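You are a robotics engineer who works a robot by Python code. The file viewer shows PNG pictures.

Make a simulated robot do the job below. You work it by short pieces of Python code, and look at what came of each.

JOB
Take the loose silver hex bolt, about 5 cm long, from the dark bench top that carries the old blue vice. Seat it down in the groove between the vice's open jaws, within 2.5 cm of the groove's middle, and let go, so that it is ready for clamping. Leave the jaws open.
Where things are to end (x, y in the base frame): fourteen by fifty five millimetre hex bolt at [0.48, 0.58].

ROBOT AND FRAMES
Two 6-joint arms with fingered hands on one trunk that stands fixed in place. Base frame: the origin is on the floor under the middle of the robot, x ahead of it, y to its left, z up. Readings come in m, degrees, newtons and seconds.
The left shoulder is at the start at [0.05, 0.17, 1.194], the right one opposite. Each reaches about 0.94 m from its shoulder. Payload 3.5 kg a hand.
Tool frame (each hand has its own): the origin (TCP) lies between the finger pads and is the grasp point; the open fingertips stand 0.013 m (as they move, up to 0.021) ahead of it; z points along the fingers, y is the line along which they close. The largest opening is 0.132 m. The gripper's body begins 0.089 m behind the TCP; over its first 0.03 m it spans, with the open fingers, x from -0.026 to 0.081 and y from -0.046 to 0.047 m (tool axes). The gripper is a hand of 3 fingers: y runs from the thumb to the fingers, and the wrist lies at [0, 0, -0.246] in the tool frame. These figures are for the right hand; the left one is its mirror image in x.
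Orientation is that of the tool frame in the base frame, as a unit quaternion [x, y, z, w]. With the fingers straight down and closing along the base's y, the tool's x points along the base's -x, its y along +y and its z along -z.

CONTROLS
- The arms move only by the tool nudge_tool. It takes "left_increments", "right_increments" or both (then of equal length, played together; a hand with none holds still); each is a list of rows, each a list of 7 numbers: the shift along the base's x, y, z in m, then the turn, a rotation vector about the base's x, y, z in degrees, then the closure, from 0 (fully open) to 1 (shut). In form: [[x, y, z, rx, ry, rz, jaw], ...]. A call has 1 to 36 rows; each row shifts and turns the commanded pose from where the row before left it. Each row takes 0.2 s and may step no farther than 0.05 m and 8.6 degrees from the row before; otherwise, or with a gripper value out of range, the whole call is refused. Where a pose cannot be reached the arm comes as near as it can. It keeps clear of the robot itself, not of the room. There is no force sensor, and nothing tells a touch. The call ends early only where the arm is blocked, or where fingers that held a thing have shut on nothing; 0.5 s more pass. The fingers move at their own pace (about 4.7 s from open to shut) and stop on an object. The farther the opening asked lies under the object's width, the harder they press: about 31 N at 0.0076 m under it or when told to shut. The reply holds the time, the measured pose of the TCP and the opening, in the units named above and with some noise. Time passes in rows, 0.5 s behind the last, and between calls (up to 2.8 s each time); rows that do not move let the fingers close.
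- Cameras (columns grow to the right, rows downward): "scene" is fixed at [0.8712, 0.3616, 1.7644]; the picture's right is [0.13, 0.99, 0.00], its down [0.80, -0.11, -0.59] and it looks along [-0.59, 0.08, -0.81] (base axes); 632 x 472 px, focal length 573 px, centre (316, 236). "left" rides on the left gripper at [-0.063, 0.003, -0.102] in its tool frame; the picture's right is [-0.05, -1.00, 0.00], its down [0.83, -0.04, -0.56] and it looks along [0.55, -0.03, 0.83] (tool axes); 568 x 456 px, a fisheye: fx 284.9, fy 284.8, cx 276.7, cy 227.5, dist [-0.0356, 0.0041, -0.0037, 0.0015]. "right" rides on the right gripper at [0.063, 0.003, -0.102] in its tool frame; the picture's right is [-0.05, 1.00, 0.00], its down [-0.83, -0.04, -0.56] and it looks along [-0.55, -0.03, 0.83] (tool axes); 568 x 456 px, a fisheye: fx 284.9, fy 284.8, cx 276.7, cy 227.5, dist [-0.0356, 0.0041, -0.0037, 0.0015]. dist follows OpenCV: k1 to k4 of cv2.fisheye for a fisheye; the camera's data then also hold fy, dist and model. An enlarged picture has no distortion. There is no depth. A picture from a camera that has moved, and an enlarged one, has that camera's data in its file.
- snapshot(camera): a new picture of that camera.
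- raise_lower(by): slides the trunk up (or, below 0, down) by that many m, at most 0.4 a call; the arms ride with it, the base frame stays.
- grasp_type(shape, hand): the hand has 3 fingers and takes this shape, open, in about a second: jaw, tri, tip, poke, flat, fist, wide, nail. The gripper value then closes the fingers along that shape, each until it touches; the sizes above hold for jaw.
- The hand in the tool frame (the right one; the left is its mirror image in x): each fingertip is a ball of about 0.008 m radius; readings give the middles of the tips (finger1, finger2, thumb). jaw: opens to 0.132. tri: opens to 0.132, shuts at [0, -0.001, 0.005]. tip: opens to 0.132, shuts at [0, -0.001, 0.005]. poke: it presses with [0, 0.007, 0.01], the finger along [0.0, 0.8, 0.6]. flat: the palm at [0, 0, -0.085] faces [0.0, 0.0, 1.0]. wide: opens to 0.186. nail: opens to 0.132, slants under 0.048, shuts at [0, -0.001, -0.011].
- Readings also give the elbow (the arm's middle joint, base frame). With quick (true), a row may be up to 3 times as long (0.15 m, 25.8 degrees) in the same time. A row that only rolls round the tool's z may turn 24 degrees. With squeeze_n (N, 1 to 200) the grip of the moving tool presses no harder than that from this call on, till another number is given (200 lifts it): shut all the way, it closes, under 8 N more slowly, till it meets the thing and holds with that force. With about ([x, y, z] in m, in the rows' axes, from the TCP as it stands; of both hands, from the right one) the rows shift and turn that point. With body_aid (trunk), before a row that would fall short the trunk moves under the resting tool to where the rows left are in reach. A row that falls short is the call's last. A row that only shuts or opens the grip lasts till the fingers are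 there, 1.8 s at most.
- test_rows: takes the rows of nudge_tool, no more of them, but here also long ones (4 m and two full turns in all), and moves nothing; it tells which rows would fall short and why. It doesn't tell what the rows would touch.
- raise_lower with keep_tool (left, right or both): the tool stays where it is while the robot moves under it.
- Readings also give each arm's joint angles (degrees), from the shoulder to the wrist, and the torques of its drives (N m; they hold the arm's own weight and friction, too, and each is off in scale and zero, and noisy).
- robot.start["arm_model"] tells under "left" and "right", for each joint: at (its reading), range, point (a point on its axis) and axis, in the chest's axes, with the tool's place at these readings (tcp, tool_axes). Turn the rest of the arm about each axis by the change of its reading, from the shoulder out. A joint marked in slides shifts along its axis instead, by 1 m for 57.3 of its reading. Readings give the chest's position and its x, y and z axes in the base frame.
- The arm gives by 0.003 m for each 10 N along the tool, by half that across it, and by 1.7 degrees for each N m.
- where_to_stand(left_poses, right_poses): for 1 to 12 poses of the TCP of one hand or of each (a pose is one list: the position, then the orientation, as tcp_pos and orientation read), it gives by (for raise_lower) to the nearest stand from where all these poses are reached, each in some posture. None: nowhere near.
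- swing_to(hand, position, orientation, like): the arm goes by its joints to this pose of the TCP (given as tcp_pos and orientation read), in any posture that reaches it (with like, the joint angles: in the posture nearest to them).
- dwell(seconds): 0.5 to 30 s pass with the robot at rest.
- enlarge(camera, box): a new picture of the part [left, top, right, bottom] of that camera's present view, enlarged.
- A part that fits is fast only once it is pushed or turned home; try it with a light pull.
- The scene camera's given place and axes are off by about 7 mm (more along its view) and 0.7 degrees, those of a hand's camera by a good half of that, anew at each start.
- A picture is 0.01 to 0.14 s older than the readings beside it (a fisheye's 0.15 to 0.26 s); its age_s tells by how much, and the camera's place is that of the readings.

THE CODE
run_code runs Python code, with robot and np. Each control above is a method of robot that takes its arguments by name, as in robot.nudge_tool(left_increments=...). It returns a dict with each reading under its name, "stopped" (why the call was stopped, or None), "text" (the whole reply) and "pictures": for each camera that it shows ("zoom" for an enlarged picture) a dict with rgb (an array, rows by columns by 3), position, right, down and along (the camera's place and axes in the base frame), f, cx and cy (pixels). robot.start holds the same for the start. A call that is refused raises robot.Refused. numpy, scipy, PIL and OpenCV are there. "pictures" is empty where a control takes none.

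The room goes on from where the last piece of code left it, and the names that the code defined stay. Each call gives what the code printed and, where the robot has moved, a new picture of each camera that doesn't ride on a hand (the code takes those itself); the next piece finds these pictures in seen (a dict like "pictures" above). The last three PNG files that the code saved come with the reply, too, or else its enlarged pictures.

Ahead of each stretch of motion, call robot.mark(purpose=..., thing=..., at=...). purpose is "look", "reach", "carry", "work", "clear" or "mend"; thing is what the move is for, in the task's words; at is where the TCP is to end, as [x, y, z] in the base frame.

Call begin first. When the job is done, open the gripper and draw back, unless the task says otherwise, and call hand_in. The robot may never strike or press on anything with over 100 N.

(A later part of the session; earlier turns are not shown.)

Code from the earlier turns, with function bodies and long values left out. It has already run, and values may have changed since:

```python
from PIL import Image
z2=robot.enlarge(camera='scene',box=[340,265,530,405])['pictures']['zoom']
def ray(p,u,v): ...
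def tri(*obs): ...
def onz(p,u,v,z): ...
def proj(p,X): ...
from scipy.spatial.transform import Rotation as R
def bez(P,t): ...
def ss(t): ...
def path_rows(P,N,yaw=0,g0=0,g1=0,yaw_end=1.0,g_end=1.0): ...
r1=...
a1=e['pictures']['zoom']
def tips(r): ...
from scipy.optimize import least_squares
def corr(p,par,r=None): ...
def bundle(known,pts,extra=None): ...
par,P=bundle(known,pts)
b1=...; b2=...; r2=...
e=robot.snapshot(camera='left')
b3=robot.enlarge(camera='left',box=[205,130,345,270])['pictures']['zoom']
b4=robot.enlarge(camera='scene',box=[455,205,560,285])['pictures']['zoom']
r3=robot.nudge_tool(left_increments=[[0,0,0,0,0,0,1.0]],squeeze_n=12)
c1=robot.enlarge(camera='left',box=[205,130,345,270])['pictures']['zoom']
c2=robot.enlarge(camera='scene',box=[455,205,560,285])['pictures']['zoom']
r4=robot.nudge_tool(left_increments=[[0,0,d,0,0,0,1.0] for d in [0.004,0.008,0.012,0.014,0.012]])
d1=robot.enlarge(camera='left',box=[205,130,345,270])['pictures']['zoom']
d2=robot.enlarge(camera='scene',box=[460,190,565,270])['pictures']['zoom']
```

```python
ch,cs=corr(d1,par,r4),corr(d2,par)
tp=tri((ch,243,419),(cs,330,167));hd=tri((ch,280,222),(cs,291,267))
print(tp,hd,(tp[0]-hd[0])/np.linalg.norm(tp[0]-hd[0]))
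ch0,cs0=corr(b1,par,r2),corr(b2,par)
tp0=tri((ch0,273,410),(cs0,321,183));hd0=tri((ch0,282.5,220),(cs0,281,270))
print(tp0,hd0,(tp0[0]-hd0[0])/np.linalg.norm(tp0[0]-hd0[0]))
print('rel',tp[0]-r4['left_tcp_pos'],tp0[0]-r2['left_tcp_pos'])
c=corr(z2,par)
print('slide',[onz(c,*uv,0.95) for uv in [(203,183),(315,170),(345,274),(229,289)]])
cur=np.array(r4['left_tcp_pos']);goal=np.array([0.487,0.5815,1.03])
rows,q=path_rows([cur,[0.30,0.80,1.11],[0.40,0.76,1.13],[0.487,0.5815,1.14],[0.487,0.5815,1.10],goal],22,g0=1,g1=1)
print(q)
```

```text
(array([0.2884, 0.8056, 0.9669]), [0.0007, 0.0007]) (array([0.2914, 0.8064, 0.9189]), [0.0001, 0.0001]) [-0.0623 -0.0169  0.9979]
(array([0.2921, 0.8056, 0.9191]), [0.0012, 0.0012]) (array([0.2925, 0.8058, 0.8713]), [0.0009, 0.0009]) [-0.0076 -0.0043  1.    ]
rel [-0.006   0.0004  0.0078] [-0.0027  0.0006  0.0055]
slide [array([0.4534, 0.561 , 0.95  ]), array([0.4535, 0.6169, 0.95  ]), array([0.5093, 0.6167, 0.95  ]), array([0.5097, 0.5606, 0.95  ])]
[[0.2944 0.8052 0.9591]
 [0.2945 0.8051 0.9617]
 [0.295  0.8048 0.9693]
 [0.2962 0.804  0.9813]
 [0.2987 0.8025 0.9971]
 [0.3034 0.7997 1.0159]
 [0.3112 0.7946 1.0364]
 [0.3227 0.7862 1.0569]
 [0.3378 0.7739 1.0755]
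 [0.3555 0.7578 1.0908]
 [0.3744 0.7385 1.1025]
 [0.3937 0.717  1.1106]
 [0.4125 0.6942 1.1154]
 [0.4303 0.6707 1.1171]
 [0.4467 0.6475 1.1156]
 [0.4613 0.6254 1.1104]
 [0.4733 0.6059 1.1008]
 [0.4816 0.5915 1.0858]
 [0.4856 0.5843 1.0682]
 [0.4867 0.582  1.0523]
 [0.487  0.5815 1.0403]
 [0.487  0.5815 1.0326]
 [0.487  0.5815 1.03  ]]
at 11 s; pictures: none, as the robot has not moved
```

```python
N=len(rows);w=np.diff(ss((np.arange(N+1)/N-0.15)/0.65))
for i in range(N): rows[i][3]=float(-0.8*w[i]);rows[i][4]=float(3.4*w[i])
t=robot.test_rows(left_increments=rows);print(t['text'])
if 'every row is in reach' in t['text']:
    robot.mark(purpose='carry',thing='silver hex bolt',at=[0.487,0.5815,0.998])
    r5=robot.nudge_tool(left_increments=rows);print(r5['text'])
    e1=robot.enlarge(camera='left',box=[205,130,345,270])['pictures']['zoom']
    e2=robot.enlarge(camera='scene',box=[370,265,510,370])['pictures']['zoom']
    e3=robot.enlarge(camera='left',box=[90,60,470,380])['pictures']['zoom']
    for n,z in [('e1',e1),('e2',e2),('e3',e3)]: Image.fromarray(z['rgb']).save(n+'.png')
```

```text
every row is in reach
left fingertips at the last pose, as now bent (base frame): [[0.479, 0.592, 1.029], [0.478, 0.568, 1.029], [0.495, 0.58, 1.029]]
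clock: 15.6
left_tcp_pos: [0.484, 0.5794, 1.0327]
left_orientation: [-0.706, 0.708, 0.016, -0.026]
left_opening: 0.0009
left_shape: jaw
left_fingertips: [[-0.0114, 0.0078, 0.0053], [0.012, 0.0093, 0.0049], [-0.0004, -0.0087, 0.0047]]
left_joint angles: [42.5, 98.1, 0.0, 11.3, -1.7, -101.1, 137.0]
left_joint torques: [0.3, 14.36, 0.2, 3.11, -0.27, 0.08, -0.15]
left_elbow: [0.4291, 0.5167, 1.2679]
right_tcp_pos: [0.5789, 0.1009, 1.1174]
right_orientation: [0.001, 1.0, 0.0, 0.0]
right_opening: 0.1319
right_shape: jaw
right_fingertips: [[0.0124, 0.0739, 0.0056], [-0.0122, 0.0738, 0.0054], [-0.0009, -0.0758, 0.0048]]
right_joint angles: [-27.2, 106.0, 0.0, 11.3, 0.0, -106.0, -62.8]
right_joint torques: [0.41, 12.5, -1.35, 6.93, 0.0, 0.09, 0.24]
right_elbow: [0.4918, 0.0558, 1.339]
left joints allow a turn about the tool's z of: [310.0, -30.0]
trunk travel left (down, up): [-0.679, 0.031]
chest position: [-0.0001, 0.0006, 1.1929]
chest axes: [[1.0, 0.0, -0.0002], [0.0, 1.0, -0.0009], [0.0002, 0.0009, 1.0]]
at 16 s; pictures: scene, e1.png, e2.png, e3.png
```

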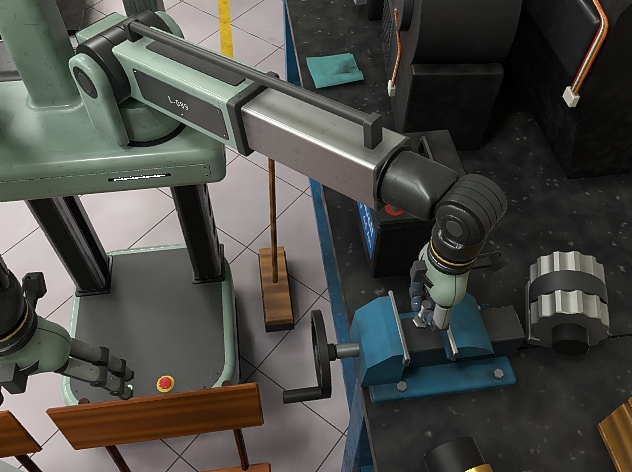

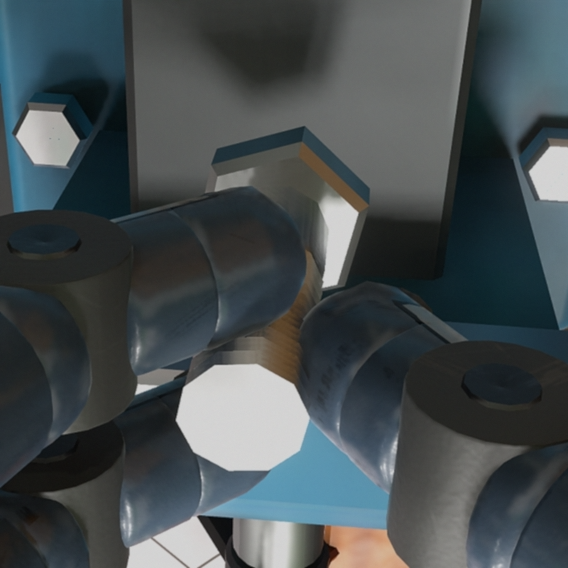

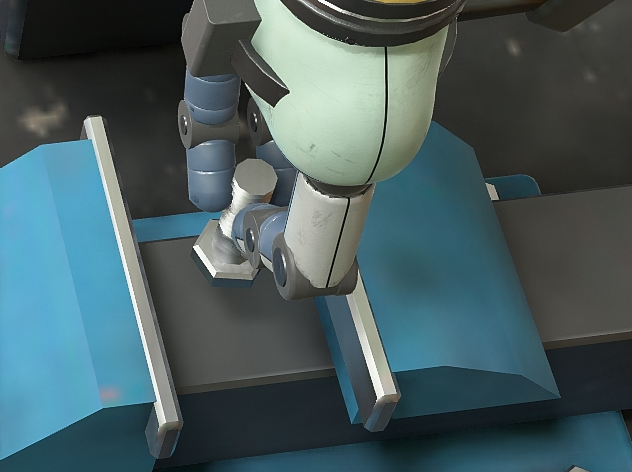

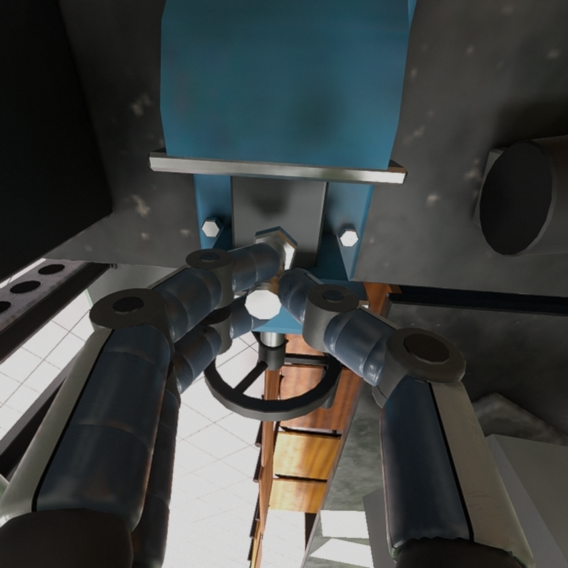

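```python
e4=robot.enlarge(camera='scene',box=[385,290,475,358])['pictures']['zoom']
e5=robot.enlarge(camera='left',box=[215,90,355,230])['pictures']['zoom']
for n,z in [('e4',e4),('e5',e5)]: Image.fromarray(z['rgb']).resize((z['rgb'].shape[1]*2,z['rgb'].shape[0]*2),Image.LANCZOS).save(n+'.png')
def tcp_from_cam(p,r): return p['position']-R.from_quat(r['left_orientation']).apply([-0.063,0.003,-0.102])
for p_,r_ in [(a1,r1),(b1,r2),(c1,r3),(d1,r4),(e1,r5),(e5,r5)]: print(tcp_from_cam(p_,r_),r_['left_tcp_pos'])
ch,cs=corr(e1,par,r5),corr(e2,par)
tp=tri((ch,243,417),(cs,255,177));hd=tri((ch,281,226),(cs,228,249))
print(tp,hd,(tp[0]-hd[0])/np.linalg.norm(tp[0]-hd[0]))
for z in [0.94,0.945,0.95,0.955,0.96]:
    print(z,onz(ch,133,0,z)[0],onz(cs,170,240,z)[0],'|',onz(ch,470,0,z)[0],onz(cs,255,379,z)[0])
```

```text
[0.3042 0.793  0.9743] [0.3043, 0.7941, 0.9748]
[0.2935 0.8041 0.9118] [0.2948, 0.805, 0.9136]
[0.2934 0.804  0.9116] [0.2948, 0.8049, 0.9135]
[0.2935 0.8059 0.9593] [0.2944, 0.8052, 0.9591]
[0.4856 0.5795 1.0333] [0.484, 0.5794, 1.0327]
[0.4856 0.5795 1.0333] [0.484, 0.5794, 1.0327]
(array([0.4812, 0.5802, 1.0424]), [0.0007, 0.0007]) (array([0.4815, 0.5791, 0.9934]), [0.0002, 0.0002]) [-0.0063  0.0218  0.9997]
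0.94 0.45048106109518077 0.44844434163980995 | 0.5096871086035533 0.5061743161449582
0.945 0.4514418765602324 0.45099915449168654 | 0.5091359398312427 0.5083825087450555
0.95 0.452402692025284 0.4535539673435632 | 0.5085847710589321 0.5105907013451529
0.955 0.4533635074903356 0.45610878019543977 | 0.5080336022866214 0.5127988939452502
0.96 0.4543243229553872 0.45866359304731646 | 0.5074824335143109 0.5150070865453475
at 16 s; pictures: e4.png, e5.png
```

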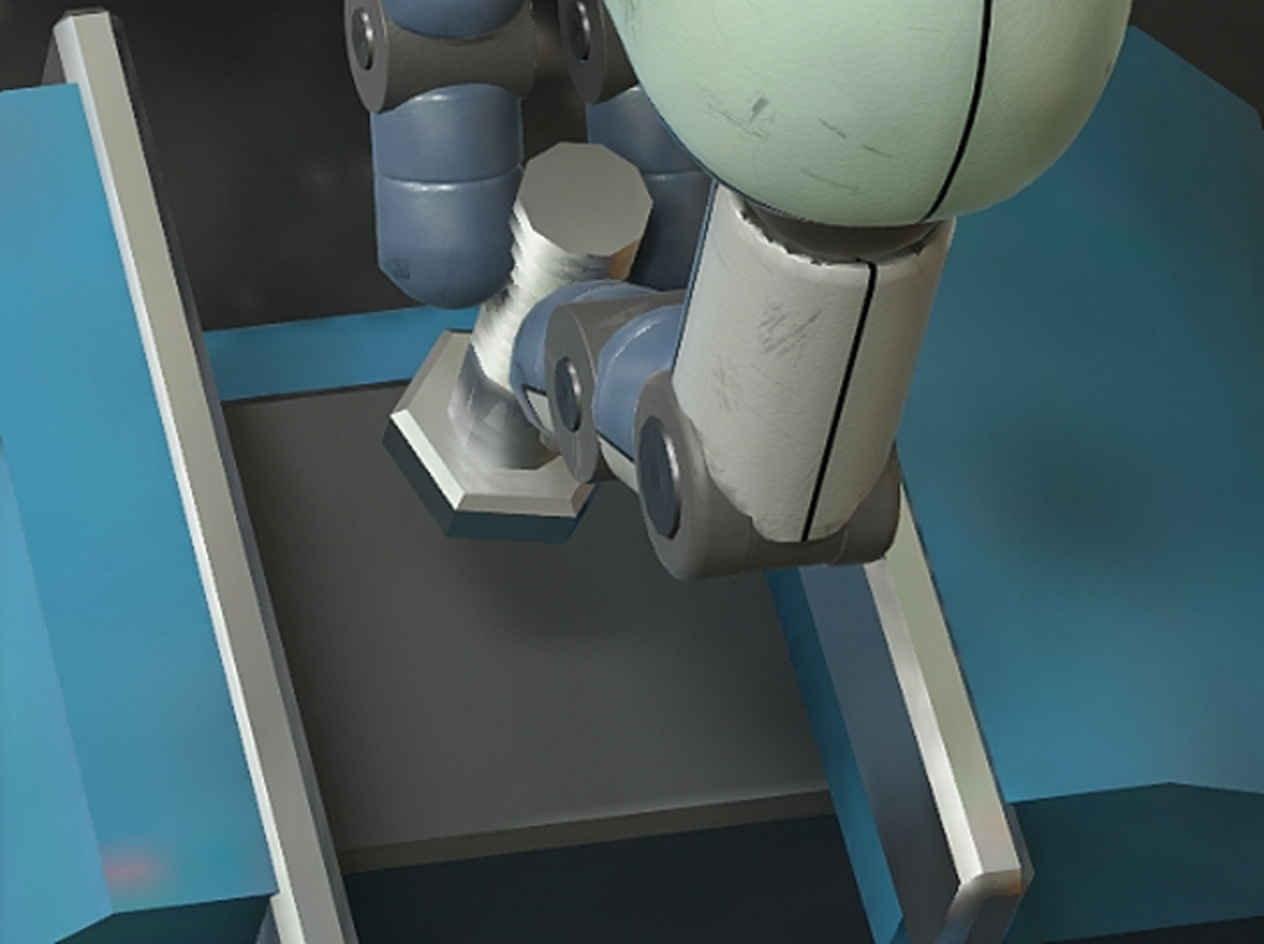

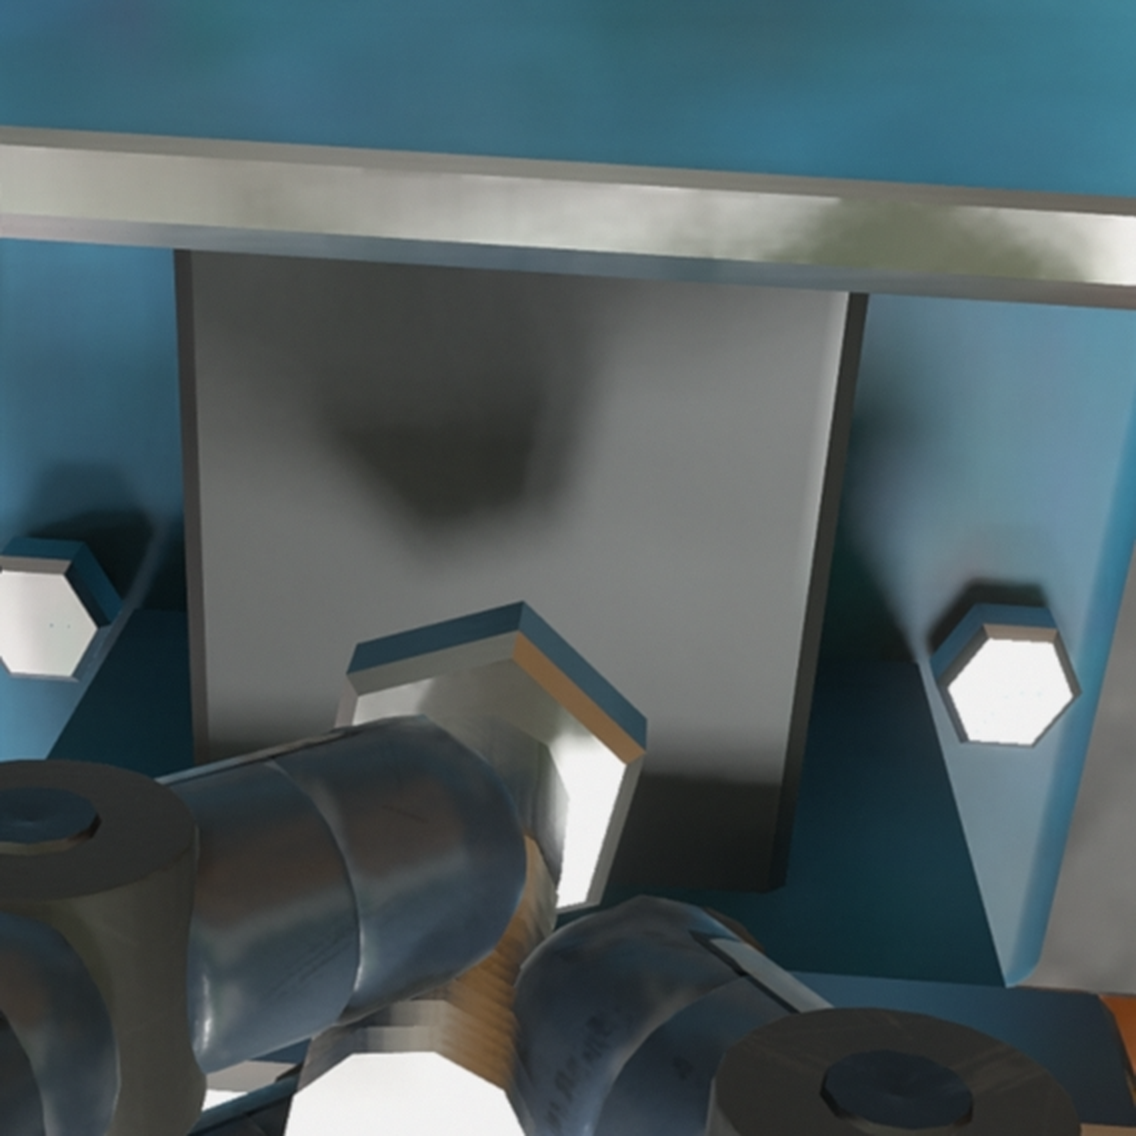

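```python
ch,cs=corr(e5,par,r5),corr(e4,par)
h=lambda u,v:((u-0.5)/2,(v-0.5)/2)
for z in [0.944,0.946,0.948,0.95,0.952]:
    print(z,np.round([onz(ch,*h(191,252),z)[0],onz(ch,*h(208,760),z)[0],onz(cs,*h(230,406),z)[0],onz(cs,*h(405,386),z)[0]],4),np.round([onz(ch,*h(850,294),z)[0],onz(ch,*h(770,888),z)[0],onz(cs,*h(345,851),z)[0],onz(cs,*h(825,787),z)[0]],4))
# hex head fit: vertex k at angle a0+60k
obs=[(ch,1,0,(523,601)),(ch,0,0,(647,719)),(ch,2,0,(356,645)),(ch,1,1,(519,631)),(ch,0,1,(646,752)),(ch,2,1,(347,676)),(ch,5,1,(602,905)),
     (cs,4,0,(381,443)),(cs,5,0,(446,537)),(cs,0,0,(567,542)),(cs,4,1,(390,416)),(cs,5,1,(456,510)),(cs,0,1,(578,516)),(cs,3,1,(445,330))]
def fh(x):
    c=x[:3];Rb=R.from_rotvec([x[6],x[7],0]);res=[]
    for cam,k,up,uv in obs:
        a=x[3]+k*np.pi/3
        res.append(proj(cam,c+Rb.apply([x[4]*np.cos(a),x[4]*np.sin(a),up*x[5]]))-h(*uv))
    T=c+Rb.apply([0,0,x[8]])
    res+=[proj(corr(e1,par,r5),T)-(243,417),proj(cs,T)-h(585,199)]
    return np.concatenate(res)
s=least_squares(fh,[0.4815,0.579,0.985,np.radians(20),0.0127,0.007,0,0,0.056],x_scale=0.01);print(s.x,np.round(s.fun,1))
```

```text
0.944 [0.4509 0.4509 0.4506 0.4506] [0.5095 0.5099 0.5076 0.5071]
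0.946 [0.4513 0.4513 0.4516 0.4517] [0.5093 0.5097 0.5085 0.508 ]
0.948 [0.4517 0.4517 0.4526 0.4527] [0.5091 0.5095 0.5094 0.5089]
0.95 [0.452  0.4521 0.4536 0.4537] [0.5089 0.5092 0.5103 0.5097]
0.952 [0.4524 0.4525 0.4546 0.4547] [0.5087 0.509  0.5112 0.5106]
[ 0.4817  0.5795  0.9884  0.363   0.013   0.0063 -0.0121 -0.0163  0.0543] [ 1.3 -0.7  1.8 -2.5  3.2  0.7  0.4 -0.6  1.6 -2.4  2.   0.8  2.5 -2.9
 -1.7 -1.2 -0.5 -1.9 -1.7 -2.6 -1.8 -1.9 -0.9 -2.4 -2.2 -3.6 -3.9 -2.8
  2.2 -1.  -2.8 -4.1]
at 16 s; pictures: none, as the robot has not moved
```

```python
robot.mark(purpose='carry',thing='silver hex bolt',at=[0.485,0.581,0.994])
dz=[0.004,0.008,0.009,0.007,0.005,0.003,0.002,0.001,0.0]
dy=[0.0004,0.0006,0.0005,0,0,0,0,0,0];dx=[-0.0002,-0.0003,-0.0002,0,0,0,0,0,0]
r6=robot.nudge_tool(left_increments=[[a,b,-c,0,0,0,1.0] for a,b,c in zip(dx,dy,dz)][:-1]);print(r6['text'])
f1=robot.enlarge(camera='left',box=[205,130,345,270])['pictures']['zoom']
f2=robot.enlarge(camera='scene',box=[385,290,475,358])['pictures']['zoom']
print(tcp_from_cam(f1,r6))
Image.fromarray(f1['rgb']).save('f1.png')
Image.fromarray(f2['rgb']).resize((1264,944),Image.LANCZOS).save('f2.png')
```

```text
clock: 17.4
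left_tcp_pos: [0.4867, 0.5834, 0.9972]
left_orientation: [-0.706, 0.708, 0.016, -0.026]
left_opening: 0.001
left_shape: jaw
left_fingertips: [[-0.0114, 0.0078, 0.0053], [0.012, 0.0093, 0.0049], [-0.0004, -0.0087, 0.0047]]
left_joint angles: [42.6, 94.7, 0.0, 11.2, -1.7, -97.7, 137.0]
left_joint torques: [0.44, 12.67, 0.31, 2.37, -0.36, 0.23, -0.14]
left_elbow: [0.4302, 0.5185, 1.2374]
right_tcp_pos: [0.5788, 0.1007, 1.1176]
right_orientation: [0.001, 1.0, 0.0, 0.0]
right_opening: 0.1319
right_shape: jaw
right_fingertips: [[0.0124, 0.0739, 0.0056], [-0.0122, 0.0738, 0.0054], [-0.0009, -0.0758, 0.0048]]
right_joint angles: [-27.2, 106.0, 0.0, 11.3, 0.0, -106.0, -62.8]
right_joint torques: [0.4, 12.43, -1.45, 6.63, 0.02, 0.16, 0.24]
right_elbow: [0.4905, 0.0583, 1.3362]
left joints allow a turn about the tool's z of: [310.0, -30.0]
trunk travel left (down, up): [-0.679, 0.031]
chest position: [-0.0005, 0.0013, 1.1929]
chest axes: [[1.0, 0.0, 0.0], [0.0, 1.0, -0.0007], [0.0, 0.0007, 1.0]]
[0.4863 0.5818 0.998 ]
at 17 s; pictures: scene, f1.png, f2.png
```

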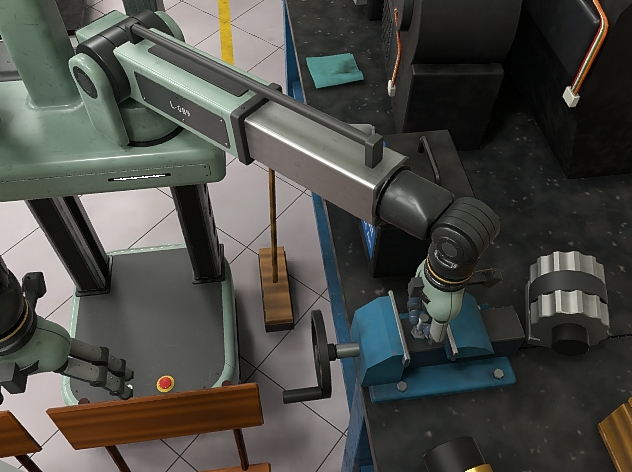

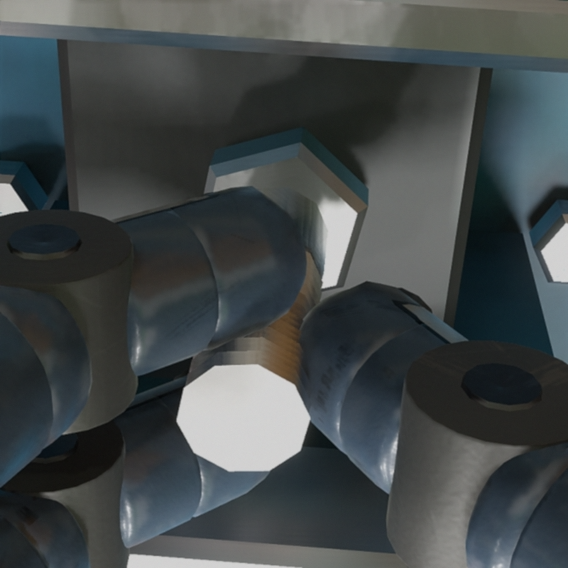

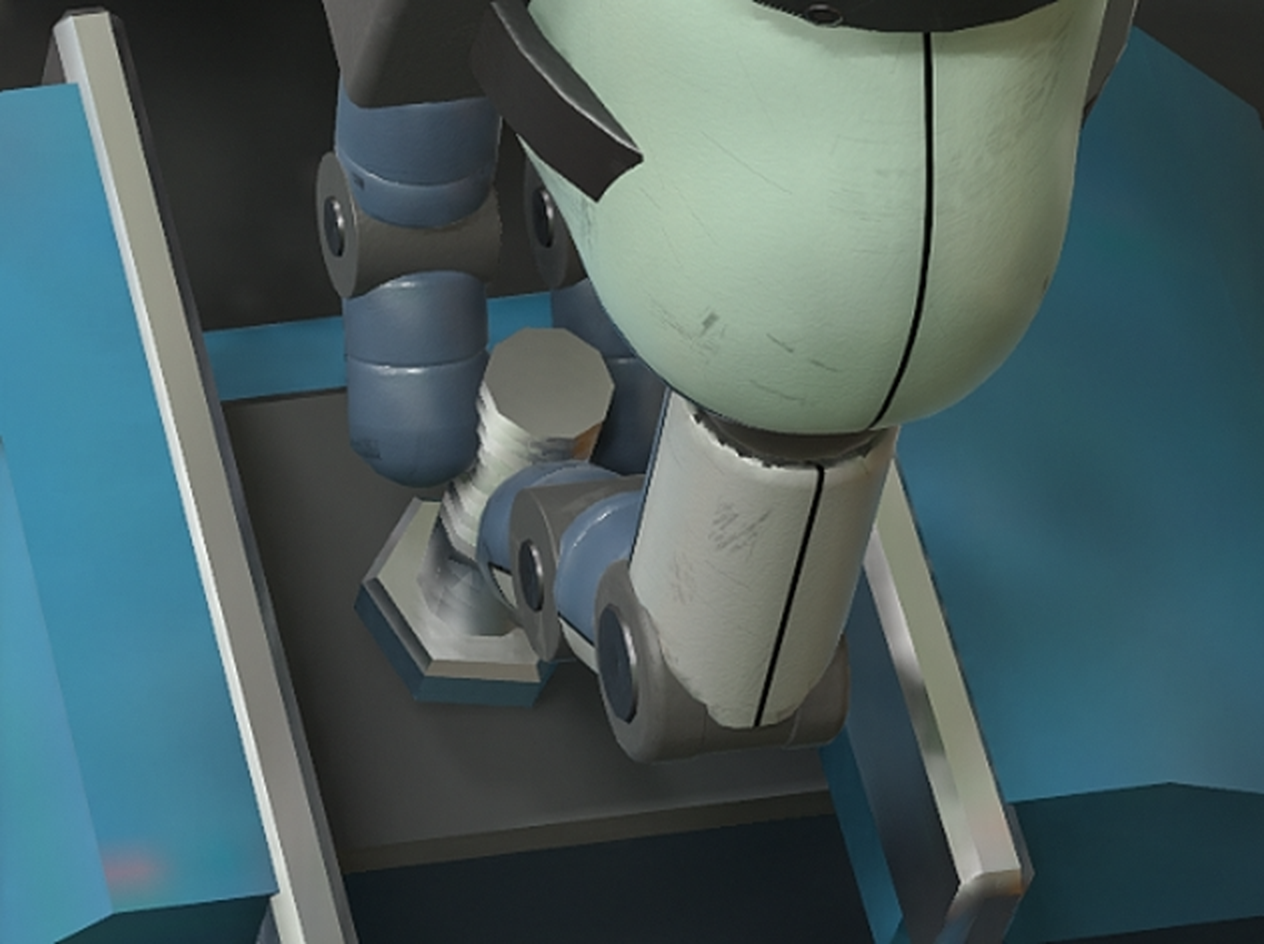

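```python
ch,cs=corr(f1,par,r6),corr(f2,par)
for z in [0.944,0.946,0.948,0.95,0.952]:
    print(z,np.round([onz(ch,67,41,z)[0],onz(ch,76,208,z)[0],onz(cs,*h(230,406),z)[0]],4),np.round([onz(ch,480,68,z)[0],onz(ch,447,335,z)[0],onz(cs,*h(345,851),z)[0],onz(cs,*h(825,787),z)[0]],4))
obs=[(ch,1,0,(302,128)),(ch,0,0,(367,190)),(ch,2,0,(214,151)),(ch,1,1,(300,144)),(ch,0,1,(366,206)),(ch,2,1,(209,166)),(ch,5,1,(342,286)),
     (cs,4,0,h(354,607)),(cs,5,0,h(417,700)),(cs,0,0,h(533,706)),(cs,4,1,h(363,582)),(cs,5,1,h(426,674)),(cs,0,1,h(544,681)),(cs,3,1,h(415,497))]
def fh(x):
    c=x[:3];Rb=R.from_rotvec([x[6],x[7],0]);res=[]
    for cam,k,up,uv in obs:
        a=x[3]+k*np.pi/3
        res.append(proj(cam,c+Rb.apply([x[4]*np.cos(a),x[4]*np.sin(a),up*x[5]]))-uv)
    T=c+Rb.apply([0,0,x[8]])
    res+=[proj(ch,T)-(244,417),proj(cs,T)-h(547,382)]
    return np.concatenate(res)
s=least_squares(fh,[0.4815,0.579,0.95,np.radians(20),0.0127,0.007,0,0,0.056],x_scale=0.01);print(s.x,np.round(s.fun,1))
g1=robot.enlarge(camera='left',box=[240,145,310,215])['pictures']['zoom'];Image.fromarray(g1['rgb']).save('g1.png')
Image.fromarray(np.hstack([e1['rgb'][100:500,150:420],f1['rgb'][100:500,150:420]])).resize((1080,800)).save('cmp.png')
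```

```text
0.944 [0.4491 0.4487 0.4506] [0.5091 0.5103 0.5076 0.5071]
0.946 [0.4496 0.4493 0.4516] [0.5088 0.51   0.5085 0.508 ]
0.948 [0.4501 0.4498 0.4526] [0.5085 0.5097 0.5094 0.5089]
0.95 [0.4506 0.4503 0.4536] [0.5083 0.5094 0.5103 0.5097]
0.952 [0.4511 0.4508 0.4546] [0.508  0.5092 0.5112 0.5106]
[ 0.4825  0.5809  0.9514  0.3781  0.013   0.0064 -0.0067 -0.0133  0.0544] [ 1.9 -1.8  2.7 -5.6  5.7  0.8  0.9 -1.7  3.1 -3.9  4.9  2.4  6.5 -4.9
 -3.8 -3.  -2.3 -4.7 -3.3 -6.8 -4.3 -3.7 -2.6 -4.7 -4.2 -7.4 -6.4 -4.7
  3.7 -1.8 -5.1 -7.4]
at 17 s; pictures: g1.png, cmp.png
```

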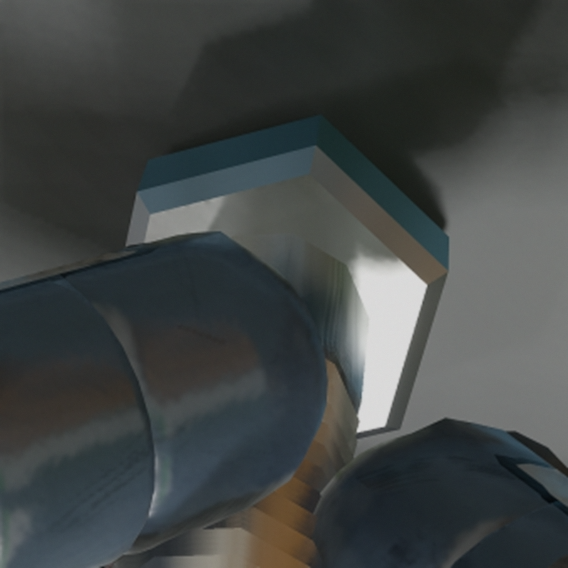

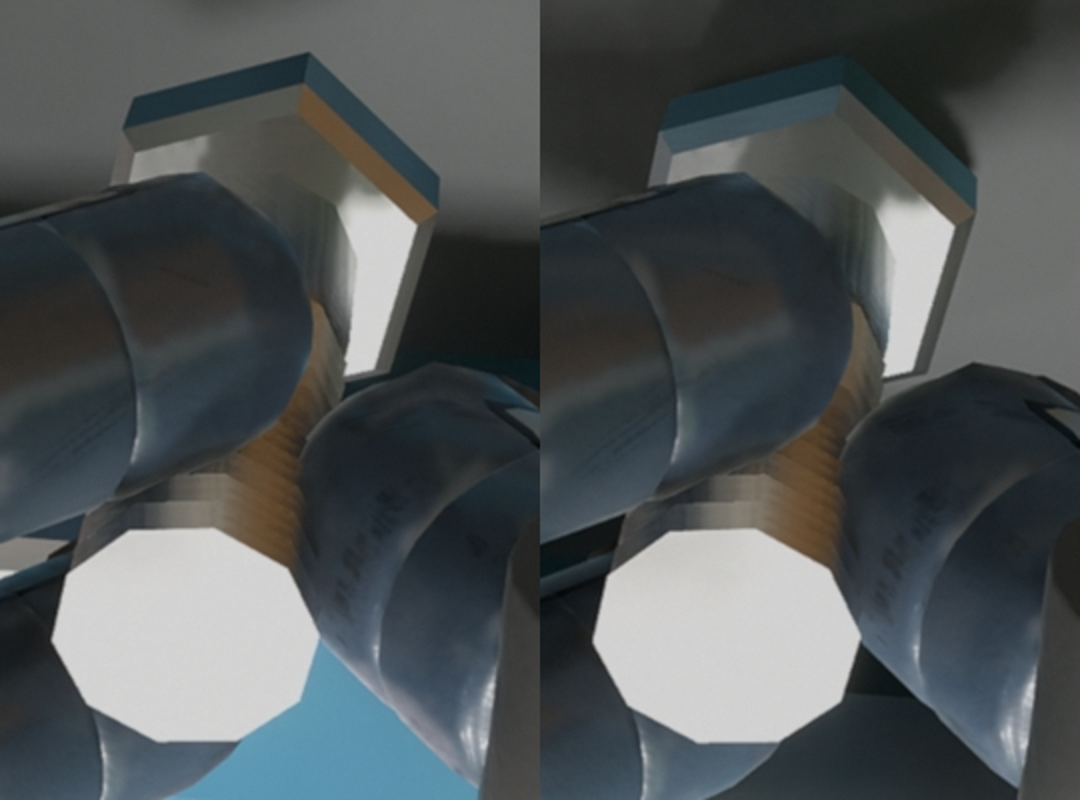

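```python
robot.mark(purpose='clear',thing='silver hex bolt',at=[0.475,0.56,1.12])
r7=robot.nudge_tool(left_increments=[[0,0,0,0,0,0,0.74]]);print(r7['text'][:420])
h1=robot.enlarge(camera='left',box=[205,130,345,270])['pictures']['zoom']
h2=robot.enlarge(camera='scene',box=[385,290,475,358])['pictures']['zoom']
Image.fromarray(h1['rgb']).save('h1.png');Image.fromarray(h2['rgb']).save('h2.png')
```

```text
clock: 18.8
left_tcp_pos: [0.4876, 0.5823, 0.9959]
left_orientation: [-0.706, 0.708, 0.016, -0.026]
left_opening: 0.0355
left_shape: jaw
left_fingertips: [[-0.0118, 0.0261, 0.0036], [0.0118, 0.0253, 0.0053], [0.001, -0.026, 0.0043]]
left_joint angles: [42.6, 94.6, 0.0, 11.2, -1.7, -97.5, 137.1]
left_joint torques: [-0.02, 14.06, 0.2, 1.26, -0.23, 0.0, -0.16]
left_elbow: [0.4285, 0.5187, 1.2363]
right_tcp_pos: [0.5789
at 19 s; pictures: scene, h1.png, h2.png
```

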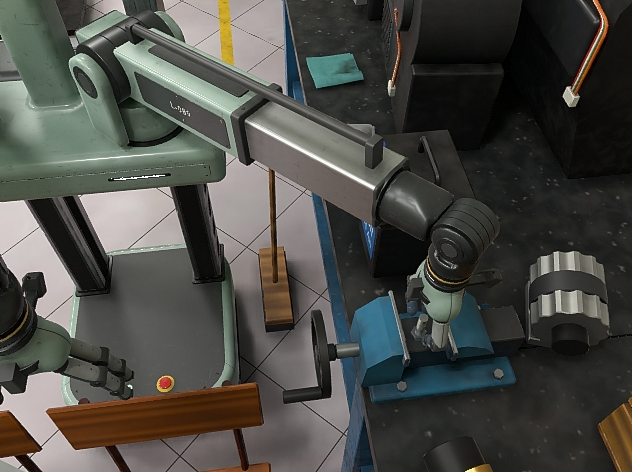

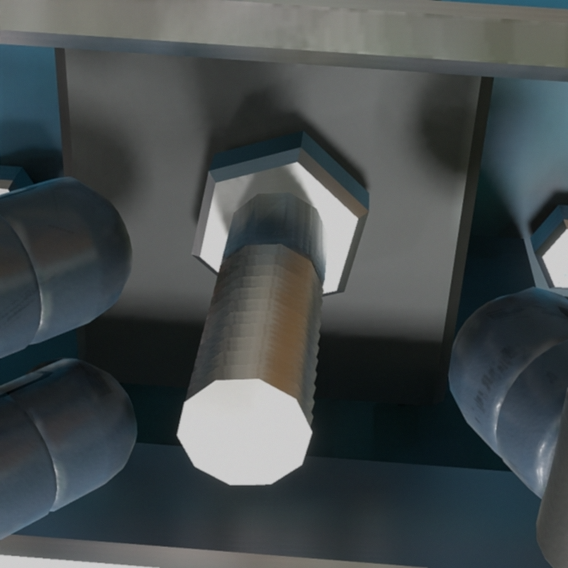

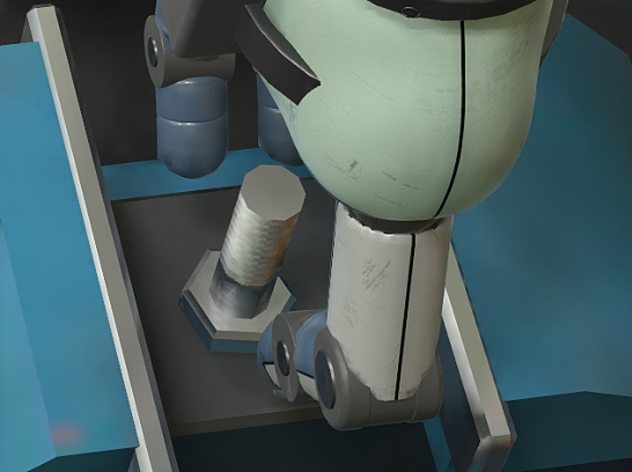

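```python
cur=np.array([0.4868,0.5822,0.9945]);goal=np.array([0.47,0.555,1.13])
rows,q=path_rows([cur,cur+[0,0,0.06],cur+[0,0,0.11],goal],12,g0=0.74,g1=0.0)
t=robot.test_rows(left_increments=rows);print(t['text'])
if 'every row is in reach' in t['text']:
    robot.mark(purpose='clear',thing='silver hex bolt',at=goal.tolist())
    r8=robot.nudge_tool(left_increments=rows);print(r8['text'][:420])
    k1=robot.enlarge(camera='left',box=[170,10,370,170])['pictures']['zoom']
    k2=robot.enlarge(camera='scene',box=[340,265,530,405])['pictures']['zoom']
    Image.fromarray(k1['rgb']).save('k1.png');Image.fromarray(k2['rgb']).save('k2.png')
    print('tip at release',tri((corr(h1,par,r7),245,431),(corr(h2,par),272,192)))
    print('groove middle',np.mean([P[k] for k in ['fj-','fj+','nj-','nj+']],0))
    X=tri((corr(h1,par,r7),245,431),(corr(h2,par),272,192))[0]
    print(proj(corr(k1,par,r8),X),proj(corr(k2,par),X))
```

```text
every row is in reach
left fingertips at the last pose, as now bent (base frame): [[0.444, 0.567, 1.126], [0.444, 0.543, 1.127], [0.496, 0.555, 1.124]]
clock: 21.6
left_tcp_pos: [0.4692, 0.5536, 1.1301]
left_orientation: [-0.705, 0.709, 0.016, -0.025]
left_opening: 0.1319
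left_shape: jaw
left_fingertips: [[-0.0123, 0.0741, 0.0048], [0.0119, 0.0743, 0.0043], [0.0005, -0.0747, 0.005]]
left_joint angles: [41.7, 107.5, 0.0, 10.9, -1.8, -110.4, 137.5]
left_joint torques: [-0.45, 13.97, 0.39, 6.67, -0.24, -0.13, -0.14]
left_elbow: [0.4145, 0.4926, 1.3469]
right_tcp_pos: [
tip at release (array([0.4824, 0.5816, 1.0049]), [0.0011, 0.0011])
groove middle [0.4832 0.5815 0.9936]
[365.3661 395.8276] [277.1812 176.1675]
at 22 s; pictures: scene, k1.png, k2.png
```

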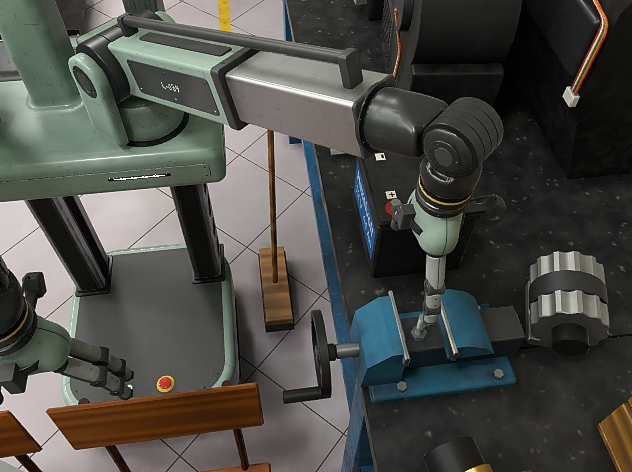

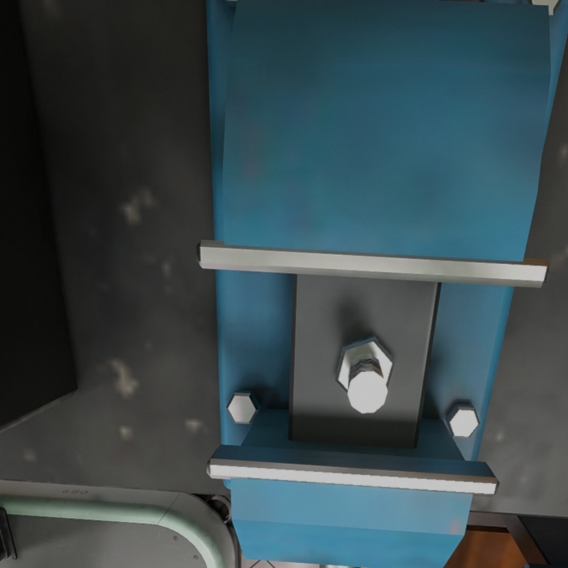

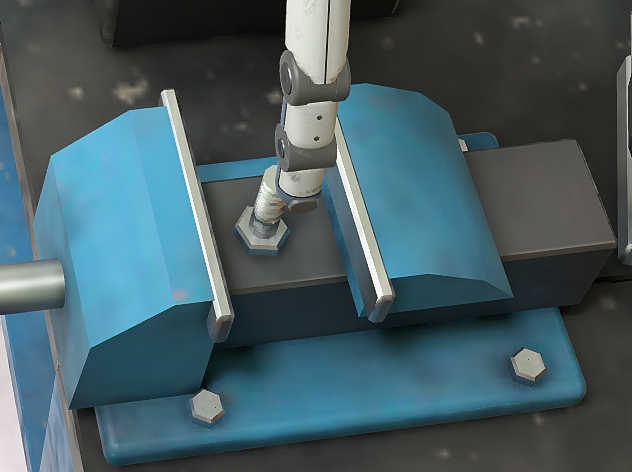

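Request:
hand_in()

```text
Handed in.
```

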